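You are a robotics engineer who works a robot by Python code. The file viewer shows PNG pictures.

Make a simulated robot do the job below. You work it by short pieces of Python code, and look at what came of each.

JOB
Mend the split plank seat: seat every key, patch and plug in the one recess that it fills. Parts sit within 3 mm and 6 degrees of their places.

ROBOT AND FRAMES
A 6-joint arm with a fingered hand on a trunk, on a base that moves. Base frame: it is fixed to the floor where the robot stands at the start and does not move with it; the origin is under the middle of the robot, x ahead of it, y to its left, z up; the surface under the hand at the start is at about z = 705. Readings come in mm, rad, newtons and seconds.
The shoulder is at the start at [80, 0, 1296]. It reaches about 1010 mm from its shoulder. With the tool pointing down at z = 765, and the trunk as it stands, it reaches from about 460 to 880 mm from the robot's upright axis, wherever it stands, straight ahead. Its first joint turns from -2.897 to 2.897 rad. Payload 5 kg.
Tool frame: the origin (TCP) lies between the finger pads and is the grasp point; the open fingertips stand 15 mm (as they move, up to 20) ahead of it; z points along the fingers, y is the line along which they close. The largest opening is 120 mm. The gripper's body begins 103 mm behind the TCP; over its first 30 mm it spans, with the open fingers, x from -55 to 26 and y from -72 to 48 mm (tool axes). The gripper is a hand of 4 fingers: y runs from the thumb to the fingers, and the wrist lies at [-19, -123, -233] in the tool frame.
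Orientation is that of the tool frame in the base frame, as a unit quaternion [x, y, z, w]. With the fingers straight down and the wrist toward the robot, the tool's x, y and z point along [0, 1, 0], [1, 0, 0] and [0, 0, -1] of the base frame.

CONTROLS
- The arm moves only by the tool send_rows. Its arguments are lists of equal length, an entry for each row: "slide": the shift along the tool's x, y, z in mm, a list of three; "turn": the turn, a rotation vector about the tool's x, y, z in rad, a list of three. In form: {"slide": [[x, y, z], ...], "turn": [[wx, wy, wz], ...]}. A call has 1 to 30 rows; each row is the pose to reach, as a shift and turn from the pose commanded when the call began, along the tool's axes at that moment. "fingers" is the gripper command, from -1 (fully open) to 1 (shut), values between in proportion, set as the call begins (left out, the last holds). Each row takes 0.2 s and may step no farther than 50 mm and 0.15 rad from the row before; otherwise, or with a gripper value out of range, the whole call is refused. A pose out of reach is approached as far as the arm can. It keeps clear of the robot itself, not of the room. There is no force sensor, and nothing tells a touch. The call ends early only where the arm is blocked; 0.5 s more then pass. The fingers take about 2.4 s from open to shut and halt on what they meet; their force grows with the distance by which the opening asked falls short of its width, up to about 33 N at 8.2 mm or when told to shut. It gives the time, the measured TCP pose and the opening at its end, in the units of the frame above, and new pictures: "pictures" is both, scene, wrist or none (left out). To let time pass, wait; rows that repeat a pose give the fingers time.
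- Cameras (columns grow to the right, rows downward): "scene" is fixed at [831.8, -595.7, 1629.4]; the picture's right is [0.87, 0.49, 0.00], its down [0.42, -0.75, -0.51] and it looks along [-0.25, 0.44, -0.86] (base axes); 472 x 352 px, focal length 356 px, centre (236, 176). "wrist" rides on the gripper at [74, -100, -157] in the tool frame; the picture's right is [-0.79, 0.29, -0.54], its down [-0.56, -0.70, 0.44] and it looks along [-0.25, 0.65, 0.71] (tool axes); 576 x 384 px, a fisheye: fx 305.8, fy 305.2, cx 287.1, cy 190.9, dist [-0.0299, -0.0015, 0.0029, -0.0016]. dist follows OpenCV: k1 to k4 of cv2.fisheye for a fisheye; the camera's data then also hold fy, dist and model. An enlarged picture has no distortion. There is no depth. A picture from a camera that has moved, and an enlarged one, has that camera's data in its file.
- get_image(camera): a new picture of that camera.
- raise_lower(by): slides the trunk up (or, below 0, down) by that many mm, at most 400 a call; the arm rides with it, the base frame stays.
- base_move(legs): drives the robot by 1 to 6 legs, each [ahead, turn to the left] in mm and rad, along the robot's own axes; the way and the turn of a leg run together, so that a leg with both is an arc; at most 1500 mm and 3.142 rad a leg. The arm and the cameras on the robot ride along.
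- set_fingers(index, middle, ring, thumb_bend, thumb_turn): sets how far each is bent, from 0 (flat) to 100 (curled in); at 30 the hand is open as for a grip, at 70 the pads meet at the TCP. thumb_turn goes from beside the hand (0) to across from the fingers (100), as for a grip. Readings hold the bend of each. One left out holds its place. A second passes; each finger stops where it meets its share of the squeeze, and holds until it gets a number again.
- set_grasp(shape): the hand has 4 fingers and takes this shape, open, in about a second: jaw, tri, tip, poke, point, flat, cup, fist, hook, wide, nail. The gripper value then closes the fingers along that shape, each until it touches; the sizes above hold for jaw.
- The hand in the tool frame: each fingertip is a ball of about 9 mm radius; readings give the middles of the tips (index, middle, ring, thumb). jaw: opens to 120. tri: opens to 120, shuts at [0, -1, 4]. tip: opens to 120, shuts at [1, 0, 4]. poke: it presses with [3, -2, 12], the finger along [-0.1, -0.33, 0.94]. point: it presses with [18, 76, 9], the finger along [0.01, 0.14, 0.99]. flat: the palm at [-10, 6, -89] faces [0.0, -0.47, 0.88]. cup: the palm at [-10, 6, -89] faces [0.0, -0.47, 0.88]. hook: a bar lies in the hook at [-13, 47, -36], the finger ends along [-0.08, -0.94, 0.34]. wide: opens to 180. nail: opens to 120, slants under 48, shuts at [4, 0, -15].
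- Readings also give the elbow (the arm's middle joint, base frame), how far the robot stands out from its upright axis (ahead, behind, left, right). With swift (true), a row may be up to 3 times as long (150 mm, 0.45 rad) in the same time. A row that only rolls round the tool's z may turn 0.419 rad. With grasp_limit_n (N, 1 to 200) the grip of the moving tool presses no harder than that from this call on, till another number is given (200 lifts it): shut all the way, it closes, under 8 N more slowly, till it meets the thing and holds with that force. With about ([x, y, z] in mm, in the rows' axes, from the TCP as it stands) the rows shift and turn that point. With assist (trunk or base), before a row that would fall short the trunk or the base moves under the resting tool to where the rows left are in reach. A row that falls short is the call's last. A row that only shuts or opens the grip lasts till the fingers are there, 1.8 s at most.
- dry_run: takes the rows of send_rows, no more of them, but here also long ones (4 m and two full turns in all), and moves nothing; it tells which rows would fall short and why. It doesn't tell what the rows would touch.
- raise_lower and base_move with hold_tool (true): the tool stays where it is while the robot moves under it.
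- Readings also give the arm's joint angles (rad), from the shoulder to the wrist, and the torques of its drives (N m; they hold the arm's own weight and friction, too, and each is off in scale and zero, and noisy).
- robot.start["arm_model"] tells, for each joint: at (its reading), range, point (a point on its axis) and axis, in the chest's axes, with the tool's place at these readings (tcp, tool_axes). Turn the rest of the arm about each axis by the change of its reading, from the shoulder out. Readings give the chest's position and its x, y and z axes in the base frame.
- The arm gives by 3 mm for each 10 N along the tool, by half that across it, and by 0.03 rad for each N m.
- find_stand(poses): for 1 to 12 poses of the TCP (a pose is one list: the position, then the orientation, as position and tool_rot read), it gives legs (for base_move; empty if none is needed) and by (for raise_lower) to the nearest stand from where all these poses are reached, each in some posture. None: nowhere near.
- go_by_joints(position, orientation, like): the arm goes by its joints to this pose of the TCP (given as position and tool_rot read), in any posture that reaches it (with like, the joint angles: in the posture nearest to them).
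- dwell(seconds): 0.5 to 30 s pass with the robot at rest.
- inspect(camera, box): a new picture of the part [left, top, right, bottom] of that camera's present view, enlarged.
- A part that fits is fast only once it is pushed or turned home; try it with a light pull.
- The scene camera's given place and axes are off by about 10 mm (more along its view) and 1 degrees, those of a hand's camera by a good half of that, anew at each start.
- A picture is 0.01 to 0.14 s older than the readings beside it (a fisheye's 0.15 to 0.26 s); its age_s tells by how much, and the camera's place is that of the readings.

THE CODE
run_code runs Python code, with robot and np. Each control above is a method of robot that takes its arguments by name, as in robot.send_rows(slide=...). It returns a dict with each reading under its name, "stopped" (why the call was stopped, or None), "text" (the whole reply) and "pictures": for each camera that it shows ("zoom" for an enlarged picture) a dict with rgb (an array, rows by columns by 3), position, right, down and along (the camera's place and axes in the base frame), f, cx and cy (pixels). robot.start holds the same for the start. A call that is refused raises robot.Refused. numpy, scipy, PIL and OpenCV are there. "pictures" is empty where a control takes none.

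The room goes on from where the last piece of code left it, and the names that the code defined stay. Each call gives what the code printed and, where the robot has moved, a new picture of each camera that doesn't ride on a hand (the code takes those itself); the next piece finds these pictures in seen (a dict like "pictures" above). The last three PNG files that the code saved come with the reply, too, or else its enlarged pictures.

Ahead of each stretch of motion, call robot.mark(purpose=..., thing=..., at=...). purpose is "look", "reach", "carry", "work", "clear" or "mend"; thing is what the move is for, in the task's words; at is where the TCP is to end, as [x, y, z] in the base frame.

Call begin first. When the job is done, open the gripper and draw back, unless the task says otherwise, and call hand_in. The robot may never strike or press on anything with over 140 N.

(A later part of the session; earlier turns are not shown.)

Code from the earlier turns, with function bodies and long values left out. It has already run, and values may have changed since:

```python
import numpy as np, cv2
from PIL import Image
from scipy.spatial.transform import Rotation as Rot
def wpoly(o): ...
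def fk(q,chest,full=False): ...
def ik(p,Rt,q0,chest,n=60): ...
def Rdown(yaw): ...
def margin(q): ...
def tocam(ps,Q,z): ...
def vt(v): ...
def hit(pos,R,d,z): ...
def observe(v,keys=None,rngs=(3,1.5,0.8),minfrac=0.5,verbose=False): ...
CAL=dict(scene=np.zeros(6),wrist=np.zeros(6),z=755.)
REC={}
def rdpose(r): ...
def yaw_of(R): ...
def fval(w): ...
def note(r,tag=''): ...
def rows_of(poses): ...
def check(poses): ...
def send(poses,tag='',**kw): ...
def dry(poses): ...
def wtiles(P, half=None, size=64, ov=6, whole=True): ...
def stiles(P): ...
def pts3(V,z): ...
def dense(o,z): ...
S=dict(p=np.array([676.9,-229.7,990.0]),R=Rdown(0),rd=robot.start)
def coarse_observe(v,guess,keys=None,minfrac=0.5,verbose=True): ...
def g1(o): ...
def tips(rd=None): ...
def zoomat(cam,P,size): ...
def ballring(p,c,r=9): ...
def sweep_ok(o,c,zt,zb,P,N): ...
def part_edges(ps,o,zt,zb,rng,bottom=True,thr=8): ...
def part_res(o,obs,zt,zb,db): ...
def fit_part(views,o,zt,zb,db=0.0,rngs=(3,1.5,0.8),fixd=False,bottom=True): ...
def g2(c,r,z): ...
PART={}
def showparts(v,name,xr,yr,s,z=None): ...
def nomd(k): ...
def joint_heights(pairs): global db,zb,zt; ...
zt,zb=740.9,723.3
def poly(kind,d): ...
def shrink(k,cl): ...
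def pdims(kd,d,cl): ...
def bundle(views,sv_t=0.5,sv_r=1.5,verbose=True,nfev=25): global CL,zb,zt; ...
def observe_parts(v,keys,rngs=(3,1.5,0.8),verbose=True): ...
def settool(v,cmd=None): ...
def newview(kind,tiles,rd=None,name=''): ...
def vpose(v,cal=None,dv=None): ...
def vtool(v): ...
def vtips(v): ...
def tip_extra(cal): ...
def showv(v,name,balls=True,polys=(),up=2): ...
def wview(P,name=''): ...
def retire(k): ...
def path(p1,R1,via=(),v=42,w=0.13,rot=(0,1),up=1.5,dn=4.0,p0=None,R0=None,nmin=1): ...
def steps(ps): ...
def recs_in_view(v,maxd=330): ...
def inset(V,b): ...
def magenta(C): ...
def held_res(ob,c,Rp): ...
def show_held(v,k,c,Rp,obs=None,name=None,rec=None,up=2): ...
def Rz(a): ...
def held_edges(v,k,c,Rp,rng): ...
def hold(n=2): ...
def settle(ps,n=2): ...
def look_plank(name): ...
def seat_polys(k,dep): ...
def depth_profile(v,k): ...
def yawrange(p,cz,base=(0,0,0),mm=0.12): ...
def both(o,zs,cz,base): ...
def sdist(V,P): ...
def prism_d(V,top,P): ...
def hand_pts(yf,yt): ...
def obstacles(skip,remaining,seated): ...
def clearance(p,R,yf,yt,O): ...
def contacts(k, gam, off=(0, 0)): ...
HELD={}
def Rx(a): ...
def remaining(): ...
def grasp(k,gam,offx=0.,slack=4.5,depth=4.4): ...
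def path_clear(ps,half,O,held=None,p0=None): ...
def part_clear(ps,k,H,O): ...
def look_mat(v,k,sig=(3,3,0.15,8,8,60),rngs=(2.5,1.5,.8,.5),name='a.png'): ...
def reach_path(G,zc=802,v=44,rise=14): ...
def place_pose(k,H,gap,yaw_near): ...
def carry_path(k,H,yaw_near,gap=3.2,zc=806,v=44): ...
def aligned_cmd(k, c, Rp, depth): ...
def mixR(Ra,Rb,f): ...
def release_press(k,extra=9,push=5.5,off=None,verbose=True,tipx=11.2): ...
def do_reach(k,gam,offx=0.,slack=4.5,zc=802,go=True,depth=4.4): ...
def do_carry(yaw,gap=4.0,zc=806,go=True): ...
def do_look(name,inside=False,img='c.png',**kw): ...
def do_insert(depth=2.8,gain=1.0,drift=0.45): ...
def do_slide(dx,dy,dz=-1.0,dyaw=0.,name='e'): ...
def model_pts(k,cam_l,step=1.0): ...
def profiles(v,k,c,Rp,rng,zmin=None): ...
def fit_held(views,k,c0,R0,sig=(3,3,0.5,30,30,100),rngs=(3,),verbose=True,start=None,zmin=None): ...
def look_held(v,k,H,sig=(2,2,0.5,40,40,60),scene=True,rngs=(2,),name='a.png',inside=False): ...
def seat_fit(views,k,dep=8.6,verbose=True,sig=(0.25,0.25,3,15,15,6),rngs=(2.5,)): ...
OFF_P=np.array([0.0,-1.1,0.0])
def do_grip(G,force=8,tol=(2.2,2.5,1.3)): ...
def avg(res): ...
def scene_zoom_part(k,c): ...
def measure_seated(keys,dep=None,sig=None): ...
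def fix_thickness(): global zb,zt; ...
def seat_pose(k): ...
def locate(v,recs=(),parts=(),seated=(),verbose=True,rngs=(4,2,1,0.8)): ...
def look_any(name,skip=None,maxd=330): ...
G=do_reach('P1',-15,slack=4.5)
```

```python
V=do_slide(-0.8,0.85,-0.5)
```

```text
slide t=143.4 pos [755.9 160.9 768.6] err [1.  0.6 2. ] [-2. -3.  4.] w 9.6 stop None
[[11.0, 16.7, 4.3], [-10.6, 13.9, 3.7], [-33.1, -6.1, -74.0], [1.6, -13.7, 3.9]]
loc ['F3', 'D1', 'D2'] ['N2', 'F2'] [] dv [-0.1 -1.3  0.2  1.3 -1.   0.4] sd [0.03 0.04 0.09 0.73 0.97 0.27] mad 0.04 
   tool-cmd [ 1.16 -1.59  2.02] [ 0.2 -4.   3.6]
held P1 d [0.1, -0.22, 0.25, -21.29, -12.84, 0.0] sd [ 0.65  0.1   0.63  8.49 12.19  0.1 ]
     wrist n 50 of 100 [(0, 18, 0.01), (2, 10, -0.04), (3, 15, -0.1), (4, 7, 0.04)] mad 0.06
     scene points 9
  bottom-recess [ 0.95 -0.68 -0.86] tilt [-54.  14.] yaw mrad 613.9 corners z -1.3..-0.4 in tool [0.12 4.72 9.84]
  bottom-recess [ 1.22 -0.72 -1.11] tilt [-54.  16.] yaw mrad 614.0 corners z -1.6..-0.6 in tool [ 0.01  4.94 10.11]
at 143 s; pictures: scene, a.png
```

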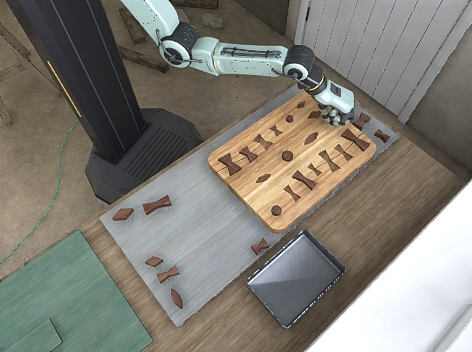

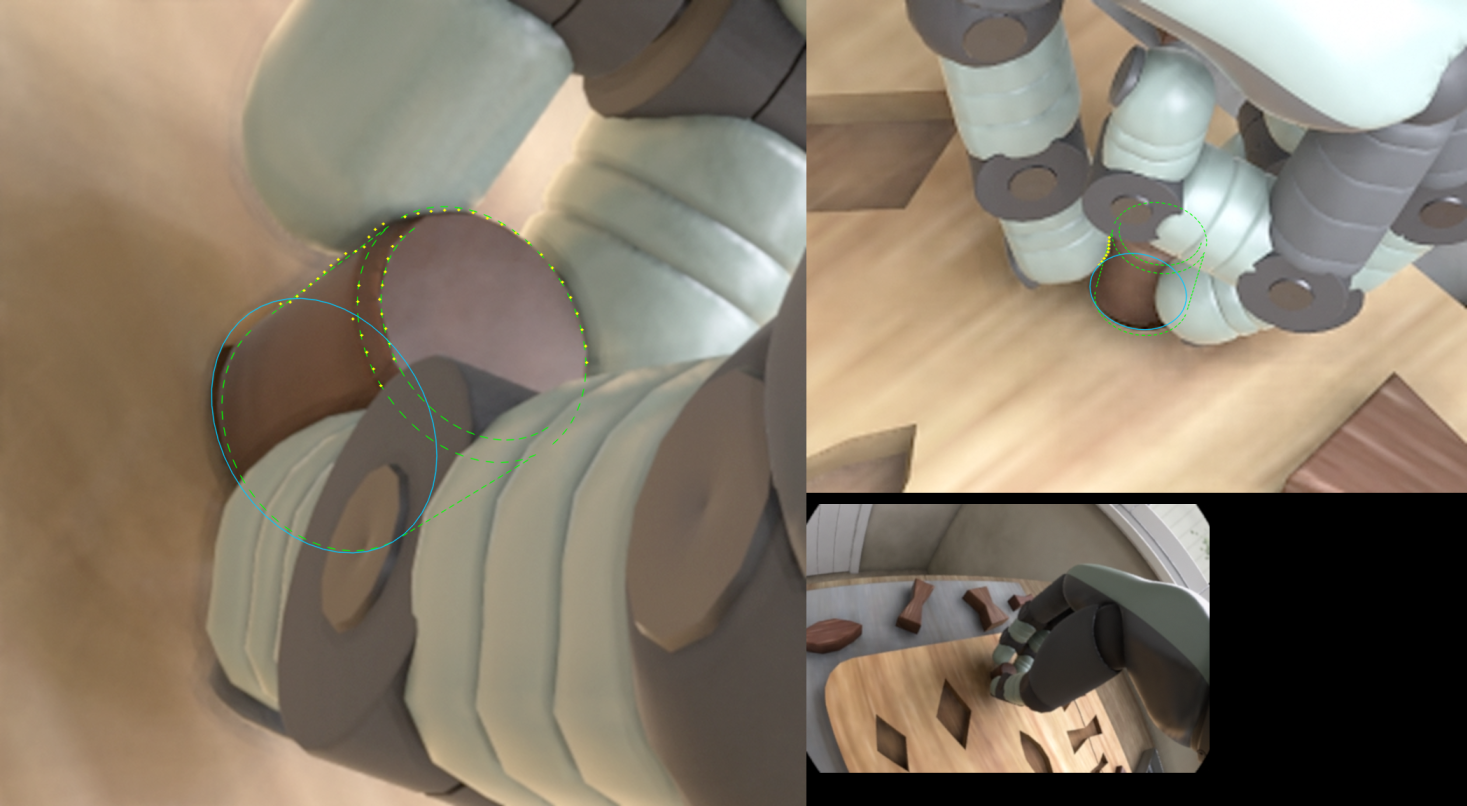

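```python
s=S['p'].copy(); R0=S['R']; Rt=Rot.from_rotvec([0.008,0.025,0]).as_matrix()@R0
dx,dy=-0.7,0.35
ps=[(s+[dx*f,dy*f,z],mixR(R0,Rt,f)) for f,z in((.1,1.4),(.6,2.2),(1,2.2),(1,1.4),(1,.5),(1,-.3),(1,-.6),(1,-.6))]
r=send(ps,'ease'); V=do_look('P1f',inside=True,img='a.png',sig=(2,2,0.7,50,50,60),rngs=(2.2,))
```

```text
ease t=145.1 pos [755.1 158.9 768.1] err [ 0.9 -1.7  2.1] [ 0. -3.  3.] w 9.5 stop None
loc ['F3', 'D1', 'D2'] ['N2', 'F2'] [] dv [ 0.7  0.6 -0.1 -1.6 -0.6  0.9] sd [0.03 0.04 0.09 0.7  0.88 0.27] mad 0.04 
   tool-cmd [ 0.92 -0.86  2.28] [-1.2 -4.2  3.8]
held P1 d [-0.09, 0.06, 0.19, 9.41, 10.27, 0.0] sd [ 0.62  0.09  0.64  8.09 11.98  0.1 ]
     wrist n 51 of 100 [(0, 18, -0.01), (2, 10, -0.02), (3, 15, -0.16), (4, 8, 0.03)] mad 0.06
     scene points 10
  bottom-recess [-0.43  0.64 -1.33] tilt [-19.  -0.] yaw mrad 613.4 corners z -1.5..-1.2 in tool [0.12 4.84 9.86]
  bottom-recess [-0.84  0.67 -0.96] tilt [-14.   1.] yaw mrad 613.4 corners z -1.1..-0.8 in tool [0.3  4.52 9.48]
at 145 s; pictures: scene, a.png
```

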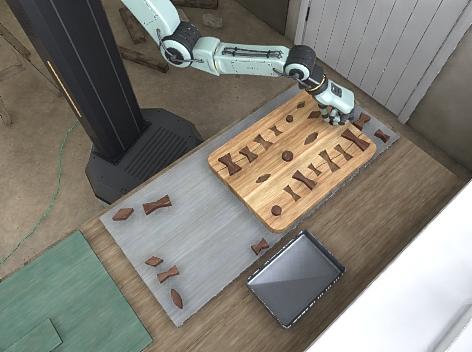

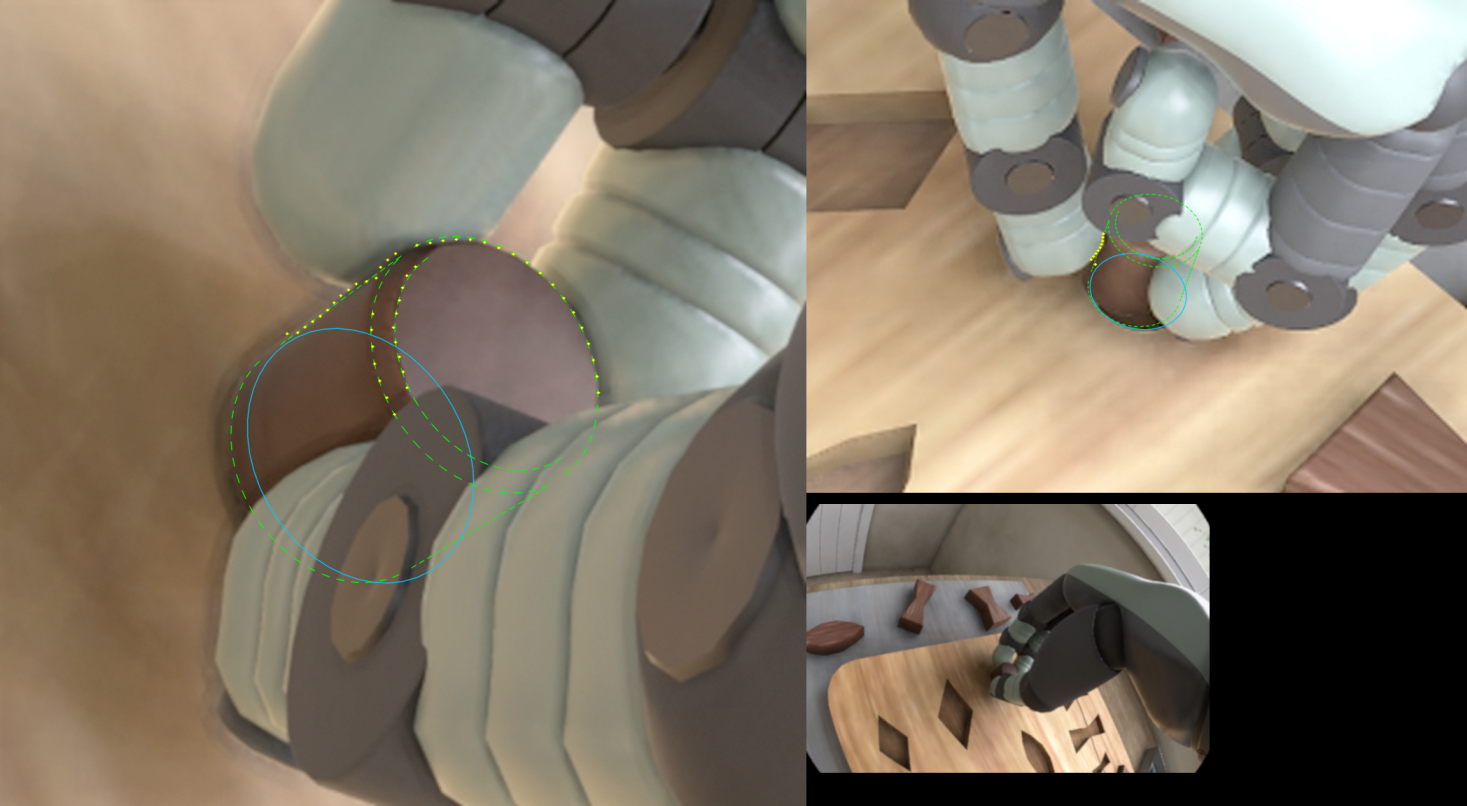

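```python
def rim_fit(name='a.png'):
    k=HELD['k']; ZW,ZS=S['Z']; c,Rp=HELD['c'],HELD['Rp']; cam=vpose(ZW)[0]; o=REC[k]
    V=pts3(poly(o['kind'],PART[k]['d']),-(zt-zb)/2); z=(c+V@Rp.T)[:,2]-CAL['z']
    dz=-0.15-(z.max()*.6+z.mean()*.4); c0=c+(cam-c)*dz/(cam[2]-c[2])
    c2,R2_,obs=fit_held([ZW],k,c0,Rp,sig=(1,1,0.15,30,30,20),rngs=(1.5,))
    b=c2+R2_@[0,0,-(zt-zb)/2]-[o['x'],o['y'],CAL['z']]; da=(np.arctan2(R2_[1,0],R2_[0,0])-o['a']+np.pi/2)%np.pi-np.pi/2
    print('  on the rim: foot',np.round(b,2),'tilt',np.round(R2_[:2,2]*1000),'yaw %.1f'%(da*1000))
    show_held(ZW,k,c2,R2_,obs,name,k); return b,da
b,da=rim_fit()
```

```text
held P1 d [-0.12, -0.01, 0.01, 4.52, 3.48, 0.0] sd [ 0.15  0.05  0.15  7.96 10.28  0.1 ]
     wrist n 62 of 126 [(0, 18, -0.01), (1, 10, -0.03), (2, 10, -0.03), (3, 16, -0.17), (4, 8, 0.06)] mad 0.07
  on the rim: foot [-1.58  0.82 -0.22] tilt [-12.  -3.] yaw 613.3
at 145 s; pictures: a.png
```

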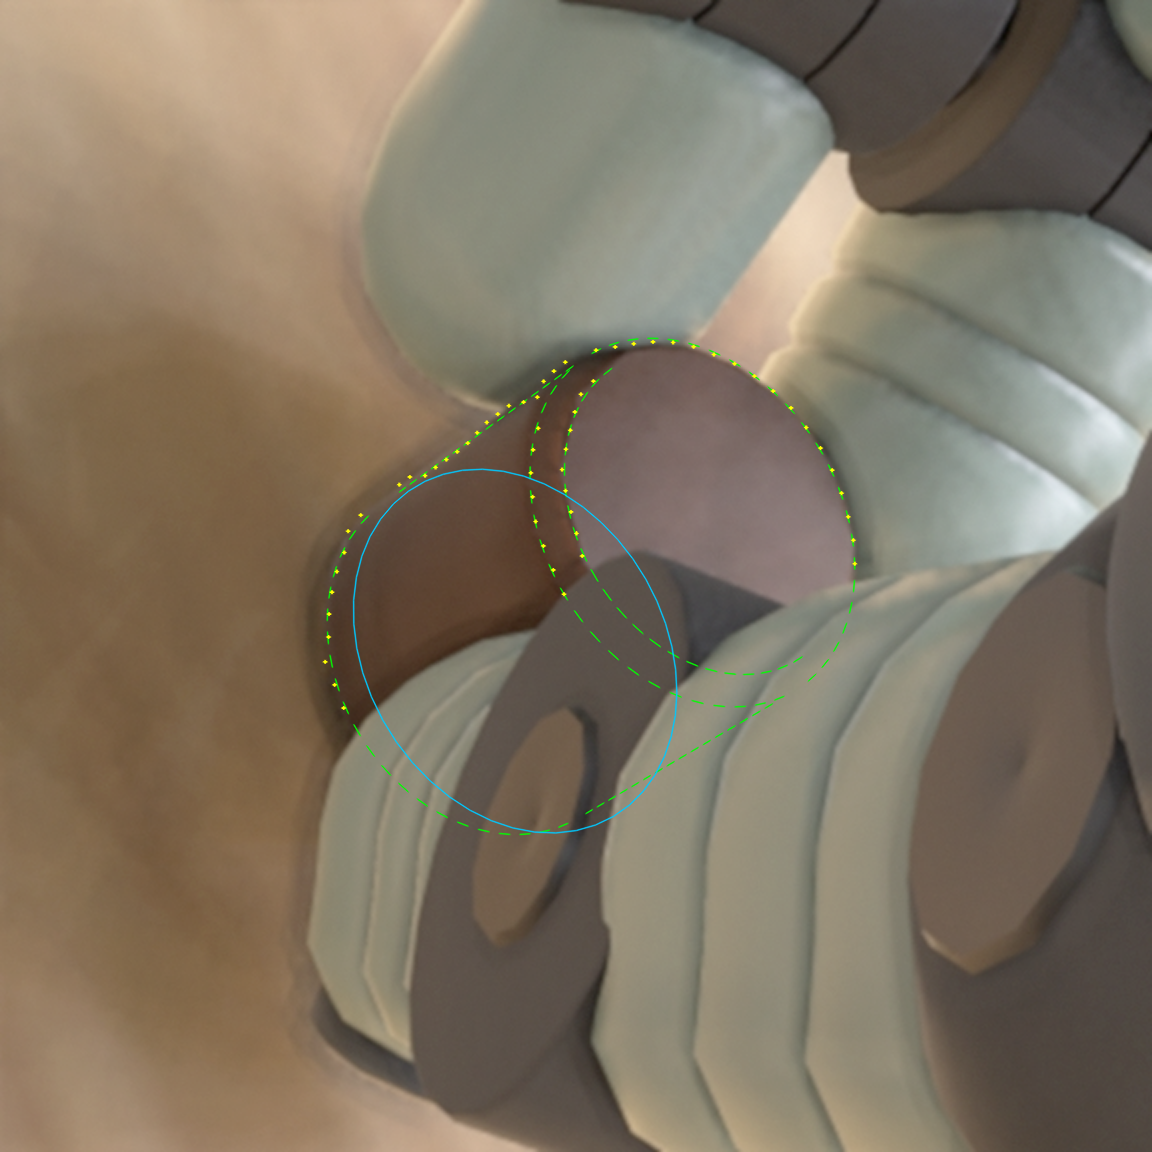

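```python
s=S['p'].copy(); R0=S['R']
dx,dy=1.75,-0.85
ps=[(s+[dx*f,dy*f,z],R0) for f,z in((.1,.9),(.35,1.2),(.6,1.2),(.8,1.2),(.92,1.1),(1,0.9),(1,0.3),(1,-.2),(1,-.2))]
r=send(ps,'slide'); V=do_look('P1g',inside=True,img='a.png',sig=(2,2,0.7,50,50,60),rngs=(2.2,))
```

```text
slide t=147.0 pos [756.4 158.9 767.3] err [ 0.5 -0.9  1.5] [ 0. -3.  3.] w 10.2 stop None
loc ['F3', 'D1', 'D2'] ['N2', 'F2'] [] dv [ 0.2 -0.7 -0.2 -0.2 -1.   1.2] sd [0.03 0.04 0.09 0.73 0.97 0.27] mad 0.05 
   tool-cmd [ 0.07 -1.38  2.32] [-0.  -5.   3.6]
held P1 d [-0.16, 0.05, 0.14, 1.23, 13.24, 0.0] sd [ 0.62  0.09  0.63  8.67 11.58  0.1 ]
     wrist n 48 of 100 [(0, 18, -0.01), (2, 10, -0.06), (3, 13, -0.06), (4, 7, 0.07)] mad 0.06
     scene points 11
  bottom-recess [-0.13 -0.62 -1.05] tilt [-3. -1.] yaw mrad 613.1 corners z -1.1..-1.0 in tool [0.37 4.45 9.41]
  bottom-recess [ 0.97 -0.8  -2.11] tilt [-10.   2.] yaw mrad 613.2 corners z -2.2..-2.0 in tool [-0.14  5.34 10.5 ]
at 147 s; pictures: scene, a.png
```

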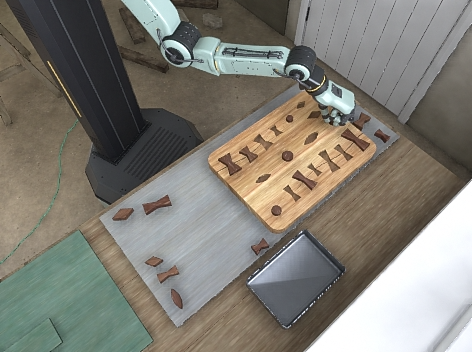

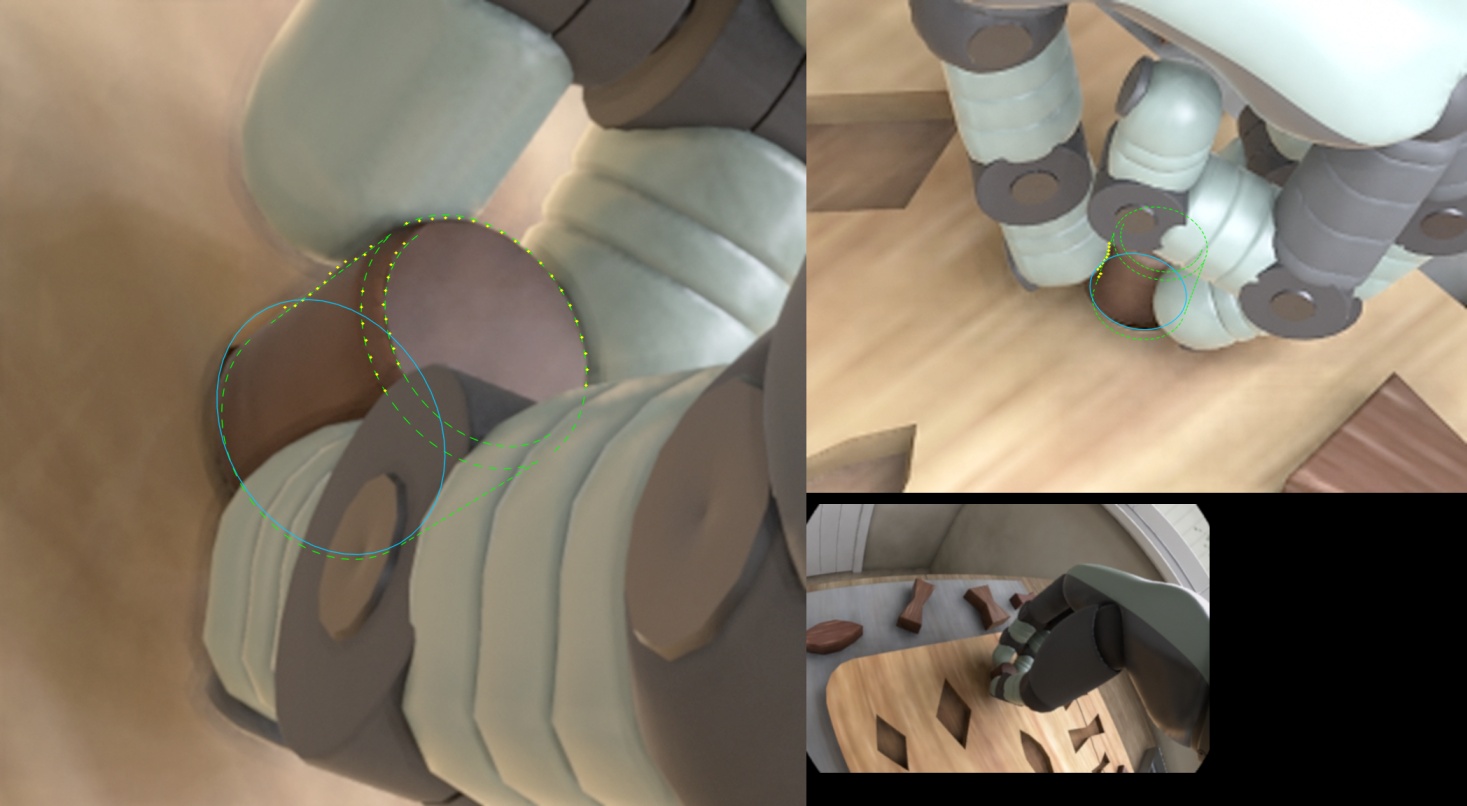

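```python
b,da=rim_fit()
ZW,ZS=S['Z']; im=showv(ZS,None,False,[pts3(wpoly(REC['P1']),CAL['z'])],up=4); Image.fromarray((255*(im[500:1150,500:1200]/255.)**.6).astype(np.uint8)).save('b.png')
im=showv(ZW,None,False,[],up=3); Image.fromarray((255*(im[350:1400,300:1400]/255.)**.5).astype(np.uint8)).save('c.png')
```

```text
held P1 d [-0.27, 0.06, 0.02, 13.31, 10.46, 0.0] sd [0.15 0.05 0.15 7.11 9.93 0.1 ]
     wrist n 61 of 126 [(0, 18, -0.01), (1, 10, -0.04), (2, 10, -0.07), (3, 16, -0.07), (4, 7, 0.07)] mad 0.08
  on the rim: foot [-1.03 -0.32 -0.18] tilt [  2. -12.] yaw 613.1
at 147 s; pictures: a.png, b.png, c.png
```

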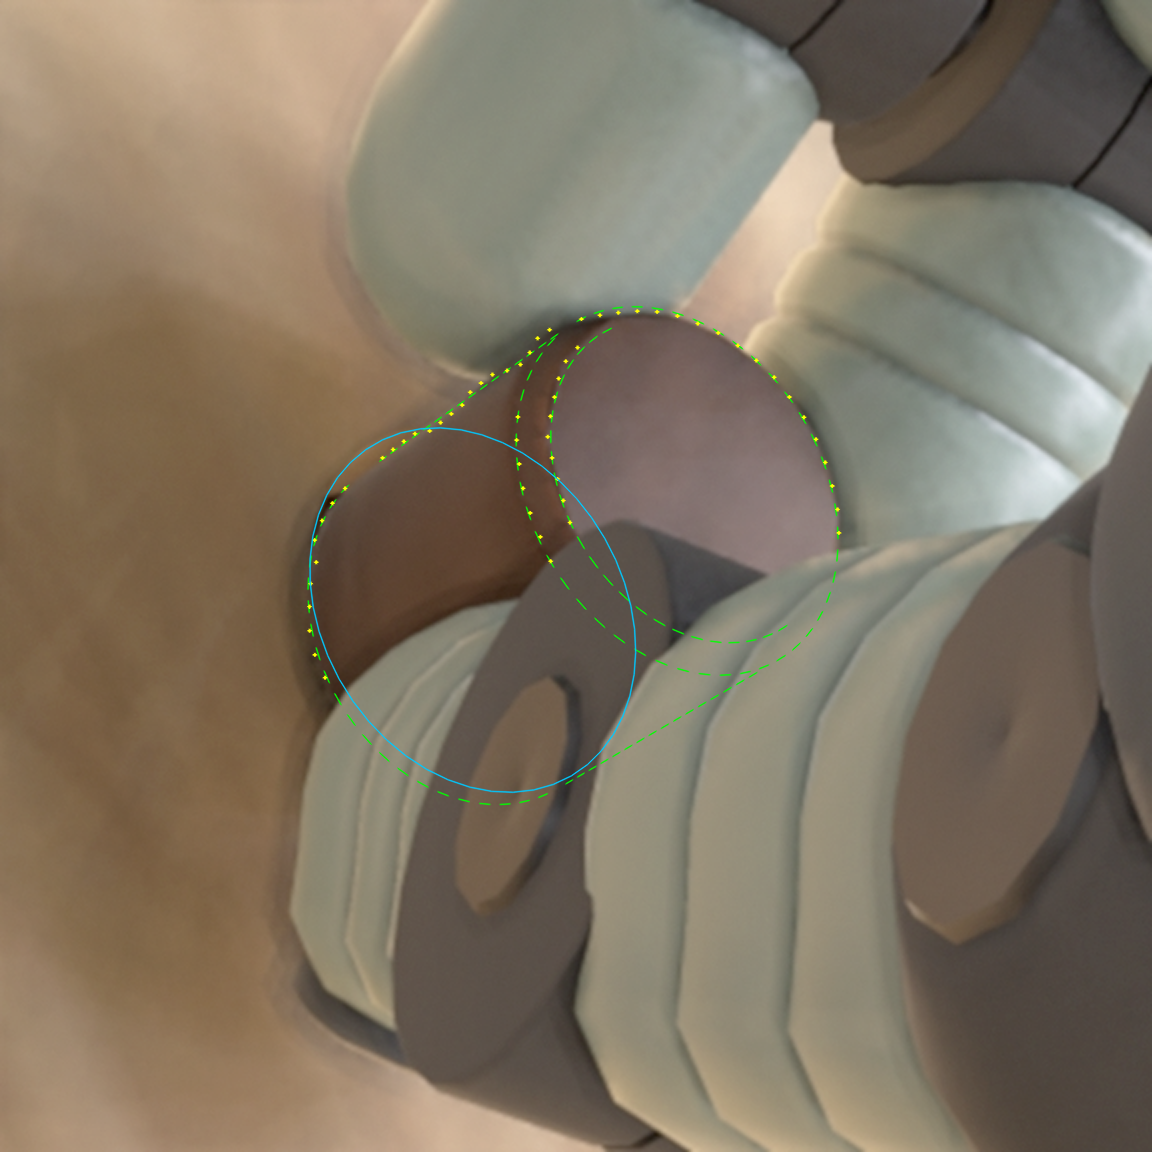

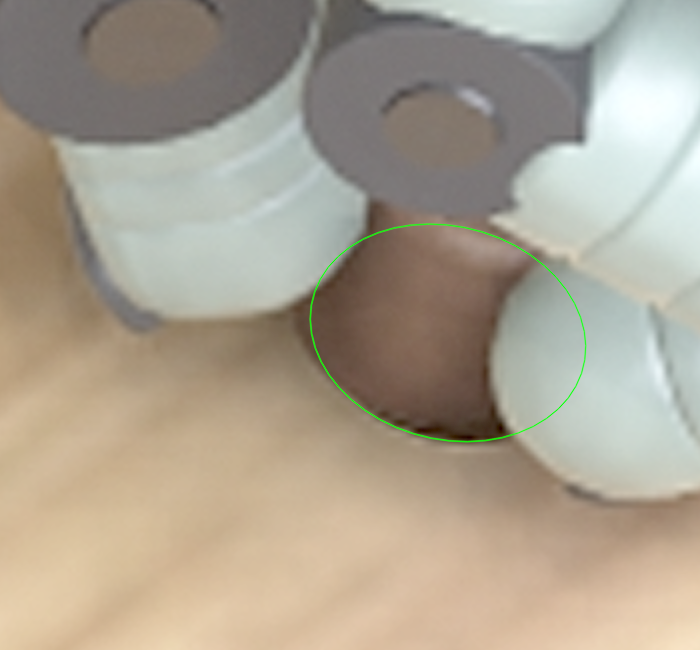

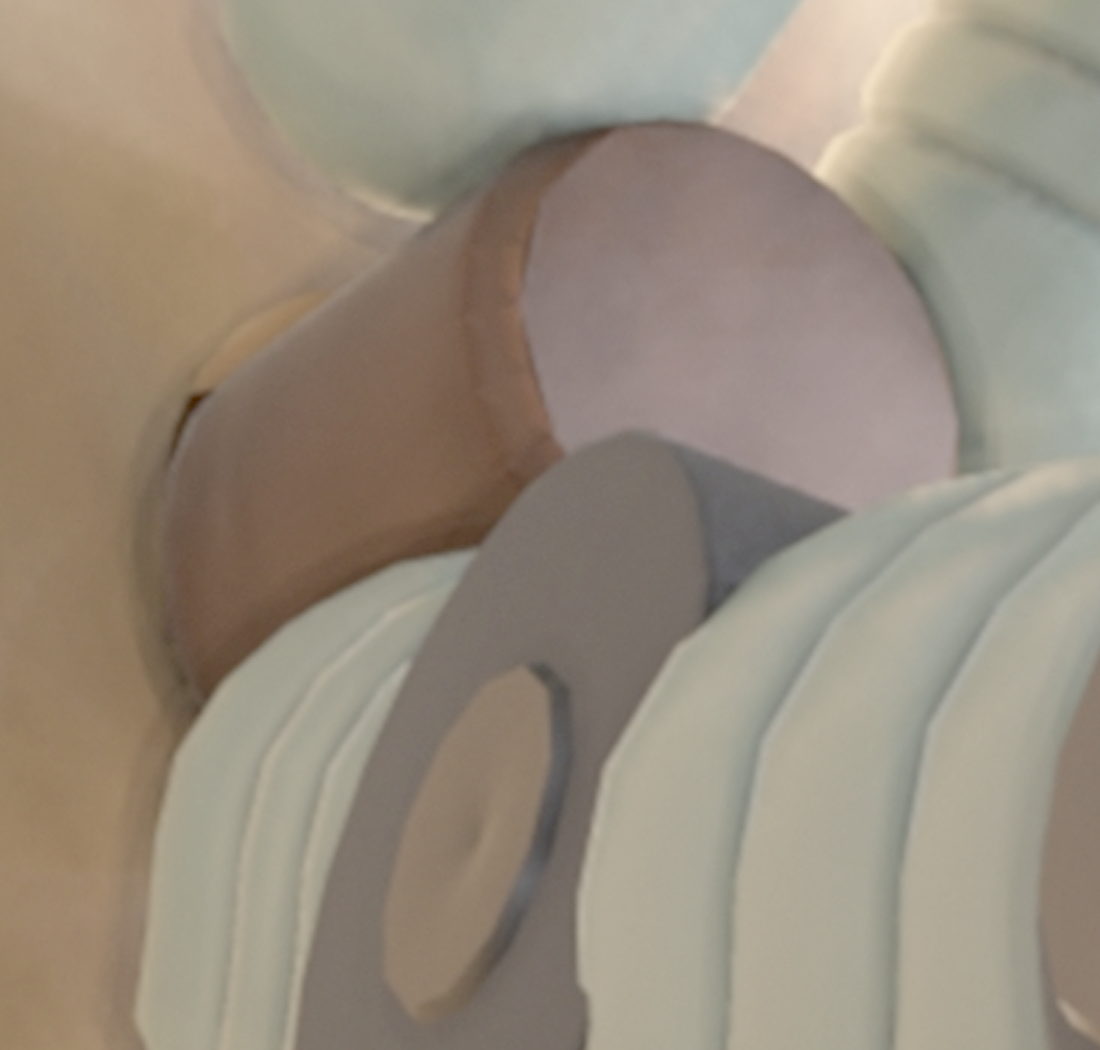

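```python
def soft_slide(dx,dy,up=1.0,down=-0.3,dyaw=0.,name='s'):
    s=S['p'].copy(); R0=S['R']; Rt=Rz(dyaw)@R0
    ps=[(s+[dx*f,dy*f,z],mixR(R0,Rt,f)) for f,z in((.15,up*.8),(.5,up),(.8,up),(1,up*.9),(1,up*.4),(1,down),(1,down))]
    r=send(ps,'slide'); return do_look(HELD['k']+name,inside=True,img='a.png',sig=(2,2,0.6,50,50,60),rngs=(2.2,))
V=soft_slide(1.1,0.3,up=1.0)
```

```text
slide t=148.5 pos [758.7 158.7 766.9] err [ 1.7 -1.4  1.4] [-1. -2.  3.] w 10.2 stop None
loc ['F3', 'D1', 'D2'] ['N2', 'F2'] [] dv [ 0.   0.4 -0.5  0.5 -1.9  0.1] sd [0.03 0.04 0.1  0.82 0.99 0.27] mad 0.05 
   tool-cmd [ 1.05 -0.53  1.22] [-0.4 -4.5  3.6]
held P1 d [0.11, -0.43, 0.06, -17.18, 7.69, -0.0] sd [ 0.53  0.08  0.55  8.63 11.04  0.1 ]
     wrist n 51 of 96 [(0, 19, -0.01), (2, 11, -0.04), (3, 12, -0.02), (4, 9, 0.01)] mad 0.03
     scene points 10
  bottom-recess [ 2.86 -0.22 -3.23] tilt [-0. 19.] yaw mrad 613.1 corners z -3.4..-3.1 in tool [-0.48  5.12 10.21]
  bottom-recess [ 2.86 -0.23 -3.25] tilt [ 2. 21.] yaw mrad 613.1 corners z -3.4..-3.1 in tool [-0.49  5.14 10.24]
at 149 s; pictures: scene, a.png
```

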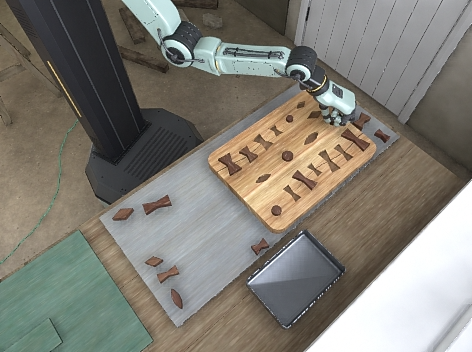

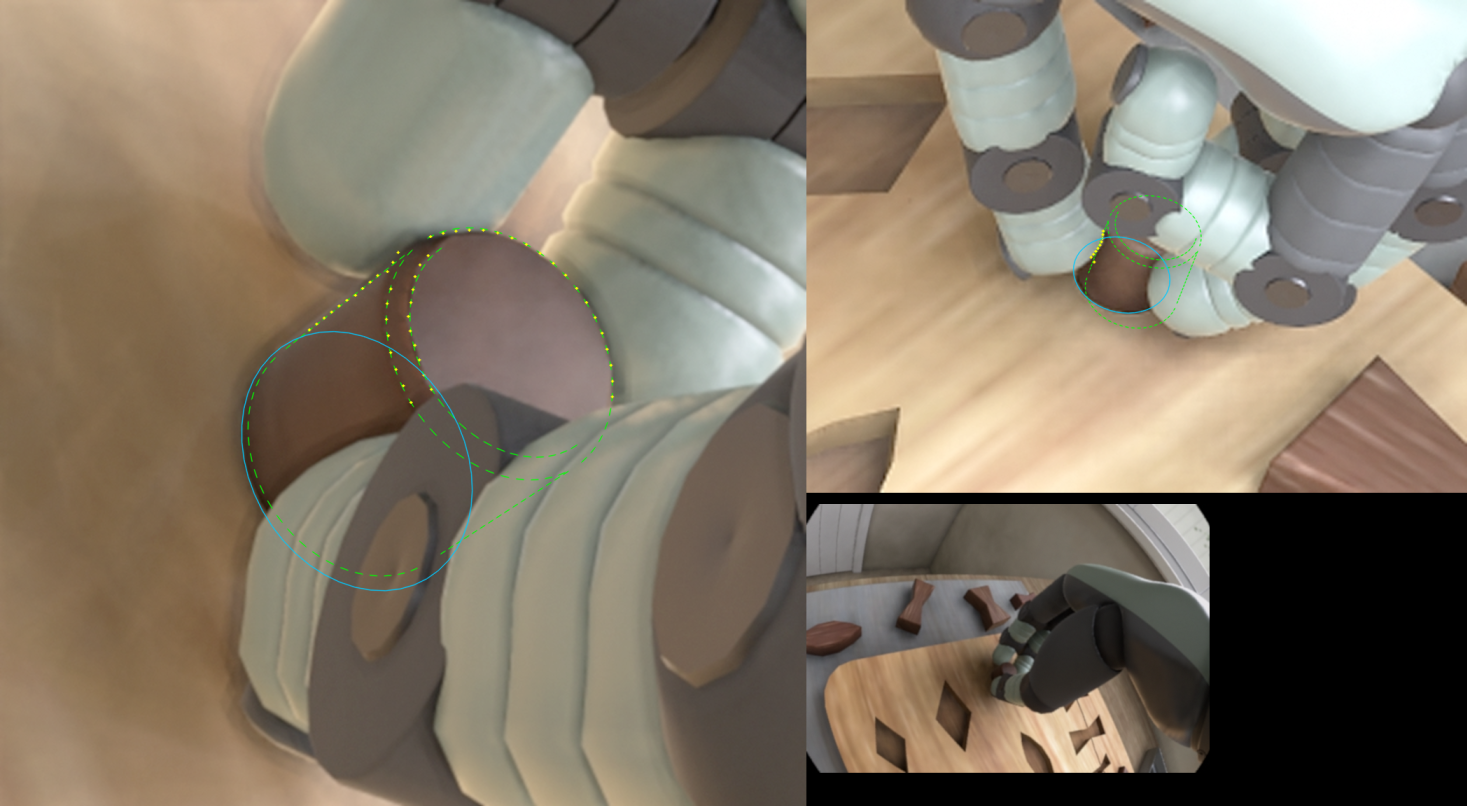

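```python
import os
import re
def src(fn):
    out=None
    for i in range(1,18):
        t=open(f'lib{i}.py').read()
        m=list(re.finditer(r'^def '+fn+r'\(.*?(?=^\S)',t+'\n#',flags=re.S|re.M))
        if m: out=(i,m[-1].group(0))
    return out
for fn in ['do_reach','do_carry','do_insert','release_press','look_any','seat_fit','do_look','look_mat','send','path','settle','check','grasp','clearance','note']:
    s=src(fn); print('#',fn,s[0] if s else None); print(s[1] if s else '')
```

```text
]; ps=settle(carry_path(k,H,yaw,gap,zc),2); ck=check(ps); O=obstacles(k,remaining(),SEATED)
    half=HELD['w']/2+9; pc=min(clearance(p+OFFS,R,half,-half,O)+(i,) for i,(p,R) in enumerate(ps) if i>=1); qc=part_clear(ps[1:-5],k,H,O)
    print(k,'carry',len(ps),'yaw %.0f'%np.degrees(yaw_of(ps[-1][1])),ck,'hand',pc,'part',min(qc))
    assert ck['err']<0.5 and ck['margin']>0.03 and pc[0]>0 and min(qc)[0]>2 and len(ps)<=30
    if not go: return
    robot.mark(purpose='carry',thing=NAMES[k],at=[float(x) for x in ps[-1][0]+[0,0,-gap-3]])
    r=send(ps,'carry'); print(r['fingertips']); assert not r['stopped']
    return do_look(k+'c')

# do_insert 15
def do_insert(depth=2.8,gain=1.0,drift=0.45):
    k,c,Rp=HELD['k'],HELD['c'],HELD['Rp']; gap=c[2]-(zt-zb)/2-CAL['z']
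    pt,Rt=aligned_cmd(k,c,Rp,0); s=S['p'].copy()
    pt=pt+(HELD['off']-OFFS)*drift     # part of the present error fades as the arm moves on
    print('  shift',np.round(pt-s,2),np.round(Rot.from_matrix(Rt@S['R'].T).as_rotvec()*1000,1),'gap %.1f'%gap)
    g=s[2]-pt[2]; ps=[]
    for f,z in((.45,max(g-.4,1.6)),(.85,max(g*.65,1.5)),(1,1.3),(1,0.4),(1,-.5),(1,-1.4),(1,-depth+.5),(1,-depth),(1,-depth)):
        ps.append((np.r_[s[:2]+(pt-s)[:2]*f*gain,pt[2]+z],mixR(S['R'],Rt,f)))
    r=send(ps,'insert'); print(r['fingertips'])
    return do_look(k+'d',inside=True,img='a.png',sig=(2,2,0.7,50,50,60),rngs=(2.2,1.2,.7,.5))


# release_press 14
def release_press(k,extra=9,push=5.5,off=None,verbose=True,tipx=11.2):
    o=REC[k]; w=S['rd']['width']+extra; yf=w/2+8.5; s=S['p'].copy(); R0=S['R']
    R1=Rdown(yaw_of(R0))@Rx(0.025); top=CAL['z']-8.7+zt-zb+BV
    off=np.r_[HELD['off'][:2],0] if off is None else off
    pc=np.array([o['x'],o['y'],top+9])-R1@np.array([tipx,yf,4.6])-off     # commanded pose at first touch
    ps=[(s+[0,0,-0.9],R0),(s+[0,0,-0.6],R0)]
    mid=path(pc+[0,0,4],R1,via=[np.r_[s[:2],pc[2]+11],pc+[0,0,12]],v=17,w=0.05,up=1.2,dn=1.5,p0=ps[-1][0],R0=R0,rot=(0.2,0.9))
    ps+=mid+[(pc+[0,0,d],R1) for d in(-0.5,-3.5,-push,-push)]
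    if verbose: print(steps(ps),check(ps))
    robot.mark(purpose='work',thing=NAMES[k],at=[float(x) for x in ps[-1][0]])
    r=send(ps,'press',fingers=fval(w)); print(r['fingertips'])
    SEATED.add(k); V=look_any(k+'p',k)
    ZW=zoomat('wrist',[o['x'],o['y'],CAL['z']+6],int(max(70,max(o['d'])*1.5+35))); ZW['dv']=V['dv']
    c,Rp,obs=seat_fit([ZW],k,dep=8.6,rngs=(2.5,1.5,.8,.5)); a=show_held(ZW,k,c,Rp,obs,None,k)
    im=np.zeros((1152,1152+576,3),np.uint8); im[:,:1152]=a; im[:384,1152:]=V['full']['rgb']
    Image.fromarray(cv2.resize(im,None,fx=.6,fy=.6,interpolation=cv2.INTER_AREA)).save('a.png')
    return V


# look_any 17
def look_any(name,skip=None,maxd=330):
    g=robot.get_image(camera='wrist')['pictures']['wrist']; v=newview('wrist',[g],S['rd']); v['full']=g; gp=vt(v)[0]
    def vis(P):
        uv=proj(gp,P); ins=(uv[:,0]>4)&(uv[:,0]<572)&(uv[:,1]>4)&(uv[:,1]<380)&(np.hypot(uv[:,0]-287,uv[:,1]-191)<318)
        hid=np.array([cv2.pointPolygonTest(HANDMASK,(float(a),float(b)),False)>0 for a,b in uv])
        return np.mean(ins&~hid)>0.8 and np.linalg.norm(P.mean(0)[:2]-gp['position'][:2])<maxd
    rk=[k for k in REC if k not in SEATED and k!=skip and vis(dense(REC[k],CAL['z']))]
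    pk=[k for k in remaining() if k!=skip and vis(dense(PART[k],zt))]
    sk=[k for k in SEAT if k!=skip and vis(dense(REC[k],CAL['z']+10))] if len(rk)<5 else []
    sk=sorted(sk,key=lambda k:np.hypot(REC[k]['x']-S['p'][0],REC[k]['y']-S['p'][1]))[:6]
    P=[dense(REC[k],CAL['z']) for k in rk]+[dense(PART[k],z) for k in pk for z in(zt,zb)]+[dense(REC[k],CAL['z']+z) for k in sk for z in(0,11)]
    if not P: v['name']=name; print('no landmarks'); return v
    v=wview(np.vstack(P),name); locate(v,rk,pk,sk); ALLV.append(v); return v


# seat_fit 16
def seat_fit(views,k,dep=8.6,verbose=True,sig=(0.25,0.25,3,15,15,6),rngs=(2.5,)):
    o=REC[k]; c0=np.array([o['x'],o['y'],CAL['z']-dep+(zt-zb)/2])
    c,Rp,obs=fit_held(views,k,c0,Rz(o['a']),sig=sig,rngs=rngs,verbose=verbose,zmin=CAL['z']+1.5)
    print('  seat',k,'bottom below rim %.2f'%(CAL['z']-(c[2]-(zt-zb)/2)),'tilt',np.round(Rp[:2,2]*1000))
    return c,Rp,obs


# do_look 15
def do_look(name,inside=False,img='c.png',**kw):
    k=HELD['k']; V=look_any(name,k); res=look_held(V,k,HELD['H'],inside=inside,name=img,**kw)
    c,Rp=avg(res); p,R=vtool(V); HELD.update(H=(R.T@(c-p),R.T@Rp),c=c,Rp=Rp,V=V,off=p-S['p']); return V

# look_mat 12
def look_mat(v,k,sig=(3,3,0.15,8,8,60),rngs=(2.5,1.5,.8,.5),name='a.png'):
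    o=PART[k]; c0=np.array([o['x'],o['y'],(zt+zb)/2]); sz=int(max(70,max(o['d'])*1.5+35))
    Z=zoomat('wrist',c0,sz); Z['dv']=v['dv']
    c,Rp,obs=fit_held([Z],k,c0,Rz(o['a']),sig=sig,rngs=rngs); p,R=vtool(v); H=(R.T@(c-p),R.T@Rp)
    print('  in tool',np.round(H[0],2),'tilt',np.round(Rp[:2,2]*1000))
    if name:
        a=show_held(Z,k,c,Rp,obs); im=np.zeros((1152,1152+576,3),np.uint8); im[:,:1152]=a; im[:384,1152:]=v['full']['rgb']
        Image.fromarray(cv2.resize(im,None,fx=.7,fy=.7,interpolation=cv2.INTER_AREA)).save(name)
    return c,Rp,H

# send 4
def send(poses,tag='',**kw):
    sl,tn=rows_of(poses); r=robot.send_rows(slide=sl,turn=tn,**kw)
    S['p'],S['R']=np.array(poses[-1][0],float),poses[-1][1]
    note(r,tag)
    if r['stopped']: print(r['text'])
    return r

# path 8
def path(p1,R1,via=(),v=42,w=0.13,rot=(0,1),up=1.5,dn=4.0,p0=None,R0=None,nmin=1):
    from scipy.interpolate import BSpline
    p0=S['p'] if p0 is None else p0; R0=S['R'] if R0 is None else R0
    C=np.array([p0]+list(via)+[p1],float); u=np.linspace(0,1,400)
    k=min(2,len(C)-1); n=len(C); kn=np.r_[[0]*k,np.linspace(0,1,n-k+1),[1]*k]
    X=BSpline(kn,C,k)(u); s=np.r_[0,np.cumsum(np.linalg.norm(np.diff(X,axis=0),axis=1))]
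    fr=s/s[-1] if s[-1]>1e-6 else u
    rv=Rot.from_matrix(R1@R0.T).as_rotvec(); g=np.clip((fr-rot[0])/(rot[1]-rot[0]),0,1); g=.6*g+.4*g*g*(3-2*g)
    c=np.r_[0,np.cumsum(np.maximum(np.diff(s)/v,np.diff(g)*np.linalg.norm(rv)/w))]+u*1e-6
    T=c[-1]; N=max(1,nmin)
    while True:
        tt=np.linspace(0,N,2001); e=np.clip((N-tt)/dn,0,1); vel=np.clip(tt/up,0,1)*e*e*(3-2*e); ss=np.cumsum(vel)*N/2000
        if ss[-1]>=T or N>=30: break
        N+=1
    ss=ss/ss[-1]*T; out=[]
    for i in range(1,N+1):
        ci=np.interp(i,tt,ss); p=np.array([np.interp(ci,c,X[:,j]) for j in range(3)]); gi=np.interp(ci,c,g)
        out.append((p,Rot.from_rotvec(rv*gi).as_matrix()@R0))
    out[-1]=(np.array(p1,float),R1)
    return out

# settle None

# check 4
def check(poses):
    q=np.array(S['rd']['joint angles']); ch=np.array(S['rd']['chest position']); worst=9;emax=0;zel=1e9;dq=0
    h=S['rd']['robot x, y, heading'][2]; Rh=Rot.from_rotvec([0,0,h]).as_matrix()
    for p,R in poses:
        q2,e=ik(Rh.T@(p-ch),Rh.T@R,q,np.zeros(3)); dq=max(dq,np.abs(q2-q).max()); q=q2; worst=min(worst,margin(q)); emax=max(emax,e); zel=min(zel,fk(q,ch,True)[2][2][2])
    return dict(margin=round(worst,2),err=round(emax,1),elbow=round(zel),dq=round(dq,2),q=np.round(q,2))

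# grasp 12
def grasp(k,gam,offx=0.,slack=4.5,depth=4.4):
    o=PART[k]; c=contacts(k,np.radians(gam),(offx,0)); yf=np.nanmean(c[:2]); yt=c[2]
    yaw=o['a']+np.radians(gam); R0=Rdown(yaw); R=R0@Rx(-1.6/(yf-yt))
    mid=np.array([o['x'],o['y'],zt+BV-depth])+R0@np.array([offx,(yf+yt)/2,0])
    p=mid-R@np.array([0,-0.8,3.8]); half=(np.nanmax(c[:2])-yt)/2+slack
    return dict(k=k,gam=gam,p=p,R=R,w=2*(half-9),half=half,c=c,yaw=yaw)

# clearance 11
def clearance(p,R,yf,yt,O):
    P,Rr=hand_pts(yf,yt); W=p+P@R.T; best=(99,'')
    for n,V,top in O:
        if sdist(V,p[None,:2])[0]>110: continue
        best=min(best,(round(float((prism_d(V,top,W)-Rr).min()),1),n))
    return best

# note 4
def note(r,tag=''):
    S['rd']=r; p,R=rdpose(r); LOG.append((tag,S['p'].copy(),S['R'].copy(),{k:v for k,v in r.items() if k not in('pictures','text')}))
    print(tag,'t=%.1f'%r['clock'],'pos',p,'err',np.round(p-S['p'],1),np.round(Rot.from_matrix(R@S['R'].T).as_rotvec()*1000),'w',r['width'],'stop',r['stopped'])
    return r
at 149 s; pictures: none, as the robot has not moved
```

View a.png

```text
The path a.png is not an absolute path, it should start with `/`. Maybe you meant /a.png?
```

```python
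print(os.getcwd())
o=REC['P1']; print(o, PART['P1'])
V=do_look('P1z',inside=True,img='a.png',sig=(2,2,0.3,50,50,60),rngs=(2.2,))
```

```text
/workdir/runs/start0
{'kind': 'plug', 'x': np.float64(760.5179968078339), 'y': np.float64(161.13142030786372), 'a': np.float64(0.0001499079897848245), 'd': [np.float64(18.341832232780124)]} {'kind': 'plug', 'x': np.float64(404.74156345126795), 'y': np.float64(-279.6686552715), 'a': np.float64(7.814582537718116e-05), 'd': [np.float64(17.581832232780123)]}
loc ['F3', 'D1', 'D2'] ['N2', 'F2'] [] dv [-0.   0.4 -0.4  1.6 -3.   0.1] sd [0.03 0.04 0.09 0.69 0.91 0.27] mad 0.04 
   tool-cmd [ 1.03 -0.55  1.33] [ 0.7 -5.6  3.5]
held P1 d [-0.02, 0.01, 0.01, -0.89, 1.54, -0.0] sd [ 0.29  0.06  0.29  8.55 10.51  0.1 ]
     wrist n 50 of 96 [(0, 19, -0.0), (2, 11, -0.04), (3, 12, -0.02), (4, 8, 0.05)] mad 0.04
     scene points 9
  bottom-recess [ 2.83 -0.22 -3.13] tilt [ 2. 21.] yaw mrad 613.1 corners z -3.3..-2.9 in tool [-0.47  5.12 10.22]
  bottom-recess [ 2.78 -0.23 -3.12] tilt [ 5. 22.] yaw mrad 613.1 corners z -3.3..-2.9 in tool [-0.46  5.1  10.21]
at 149 s; pictures: a.png
```

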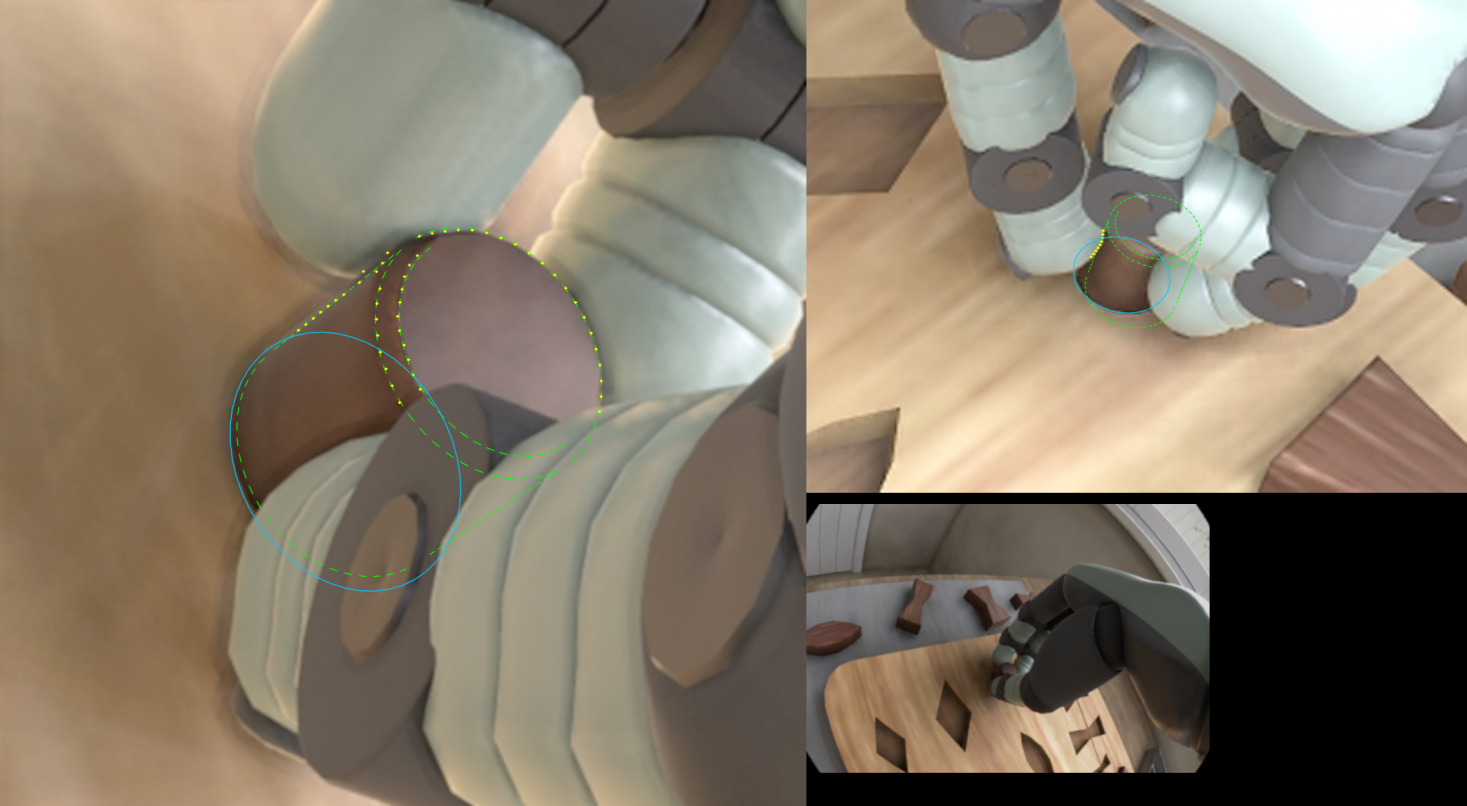

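```python
ZW,ZS=S['Z']
c,Rp,obs=seat_fit([ZW,ZS],'P1',dep=1.4,sig=(0.3,0.3,2,30,30,6),rngs=(2,1.2,.8,.5))
print(c-[o['x'],o['y'],0])
a=show_held(ZW,'P1',c,Rp,obs,None,'P1'); b=show_held(ZS,'P1',c,Rp,obs,None,'P1')
im=np.zeros((1152,1152+944,3),np.uint8); im[:,:1152]=a; im[:704,1152:]=b
Image.fromarray(cv2.resize(im,None,fx=.7,fy=.7,interpolation=cv2.INTER_AREA)).save('a.png')
p,R=vtool(V); print(R.T@(c-p), c+Rp@[0,0,-(zt-zb)/2]-[o['x'],o['y'],CAL['z']])
```

```text
held P1 d [0.11, 0.32, 1.1, -23.11, 25.33, 0.0] sd [0.29 0.06 0.31 7.48 9.73 0.1 ]
     wrist n 53 of 101 [(0, 19, 0.02), (2, 11, -0.05), (3, 15, 0.01), (4, 8, 0.08)] mad 0.07
  seat P1 bottom below rim 0.30 tilt [25. 23.]
[  0.10808868   0.32371778 759.6171831 ]
[0.84449182 2.78788035 7.30738349] [-0.12035069  0.11530695 -0.29214925]
at 149 s; pictures: a.png
```

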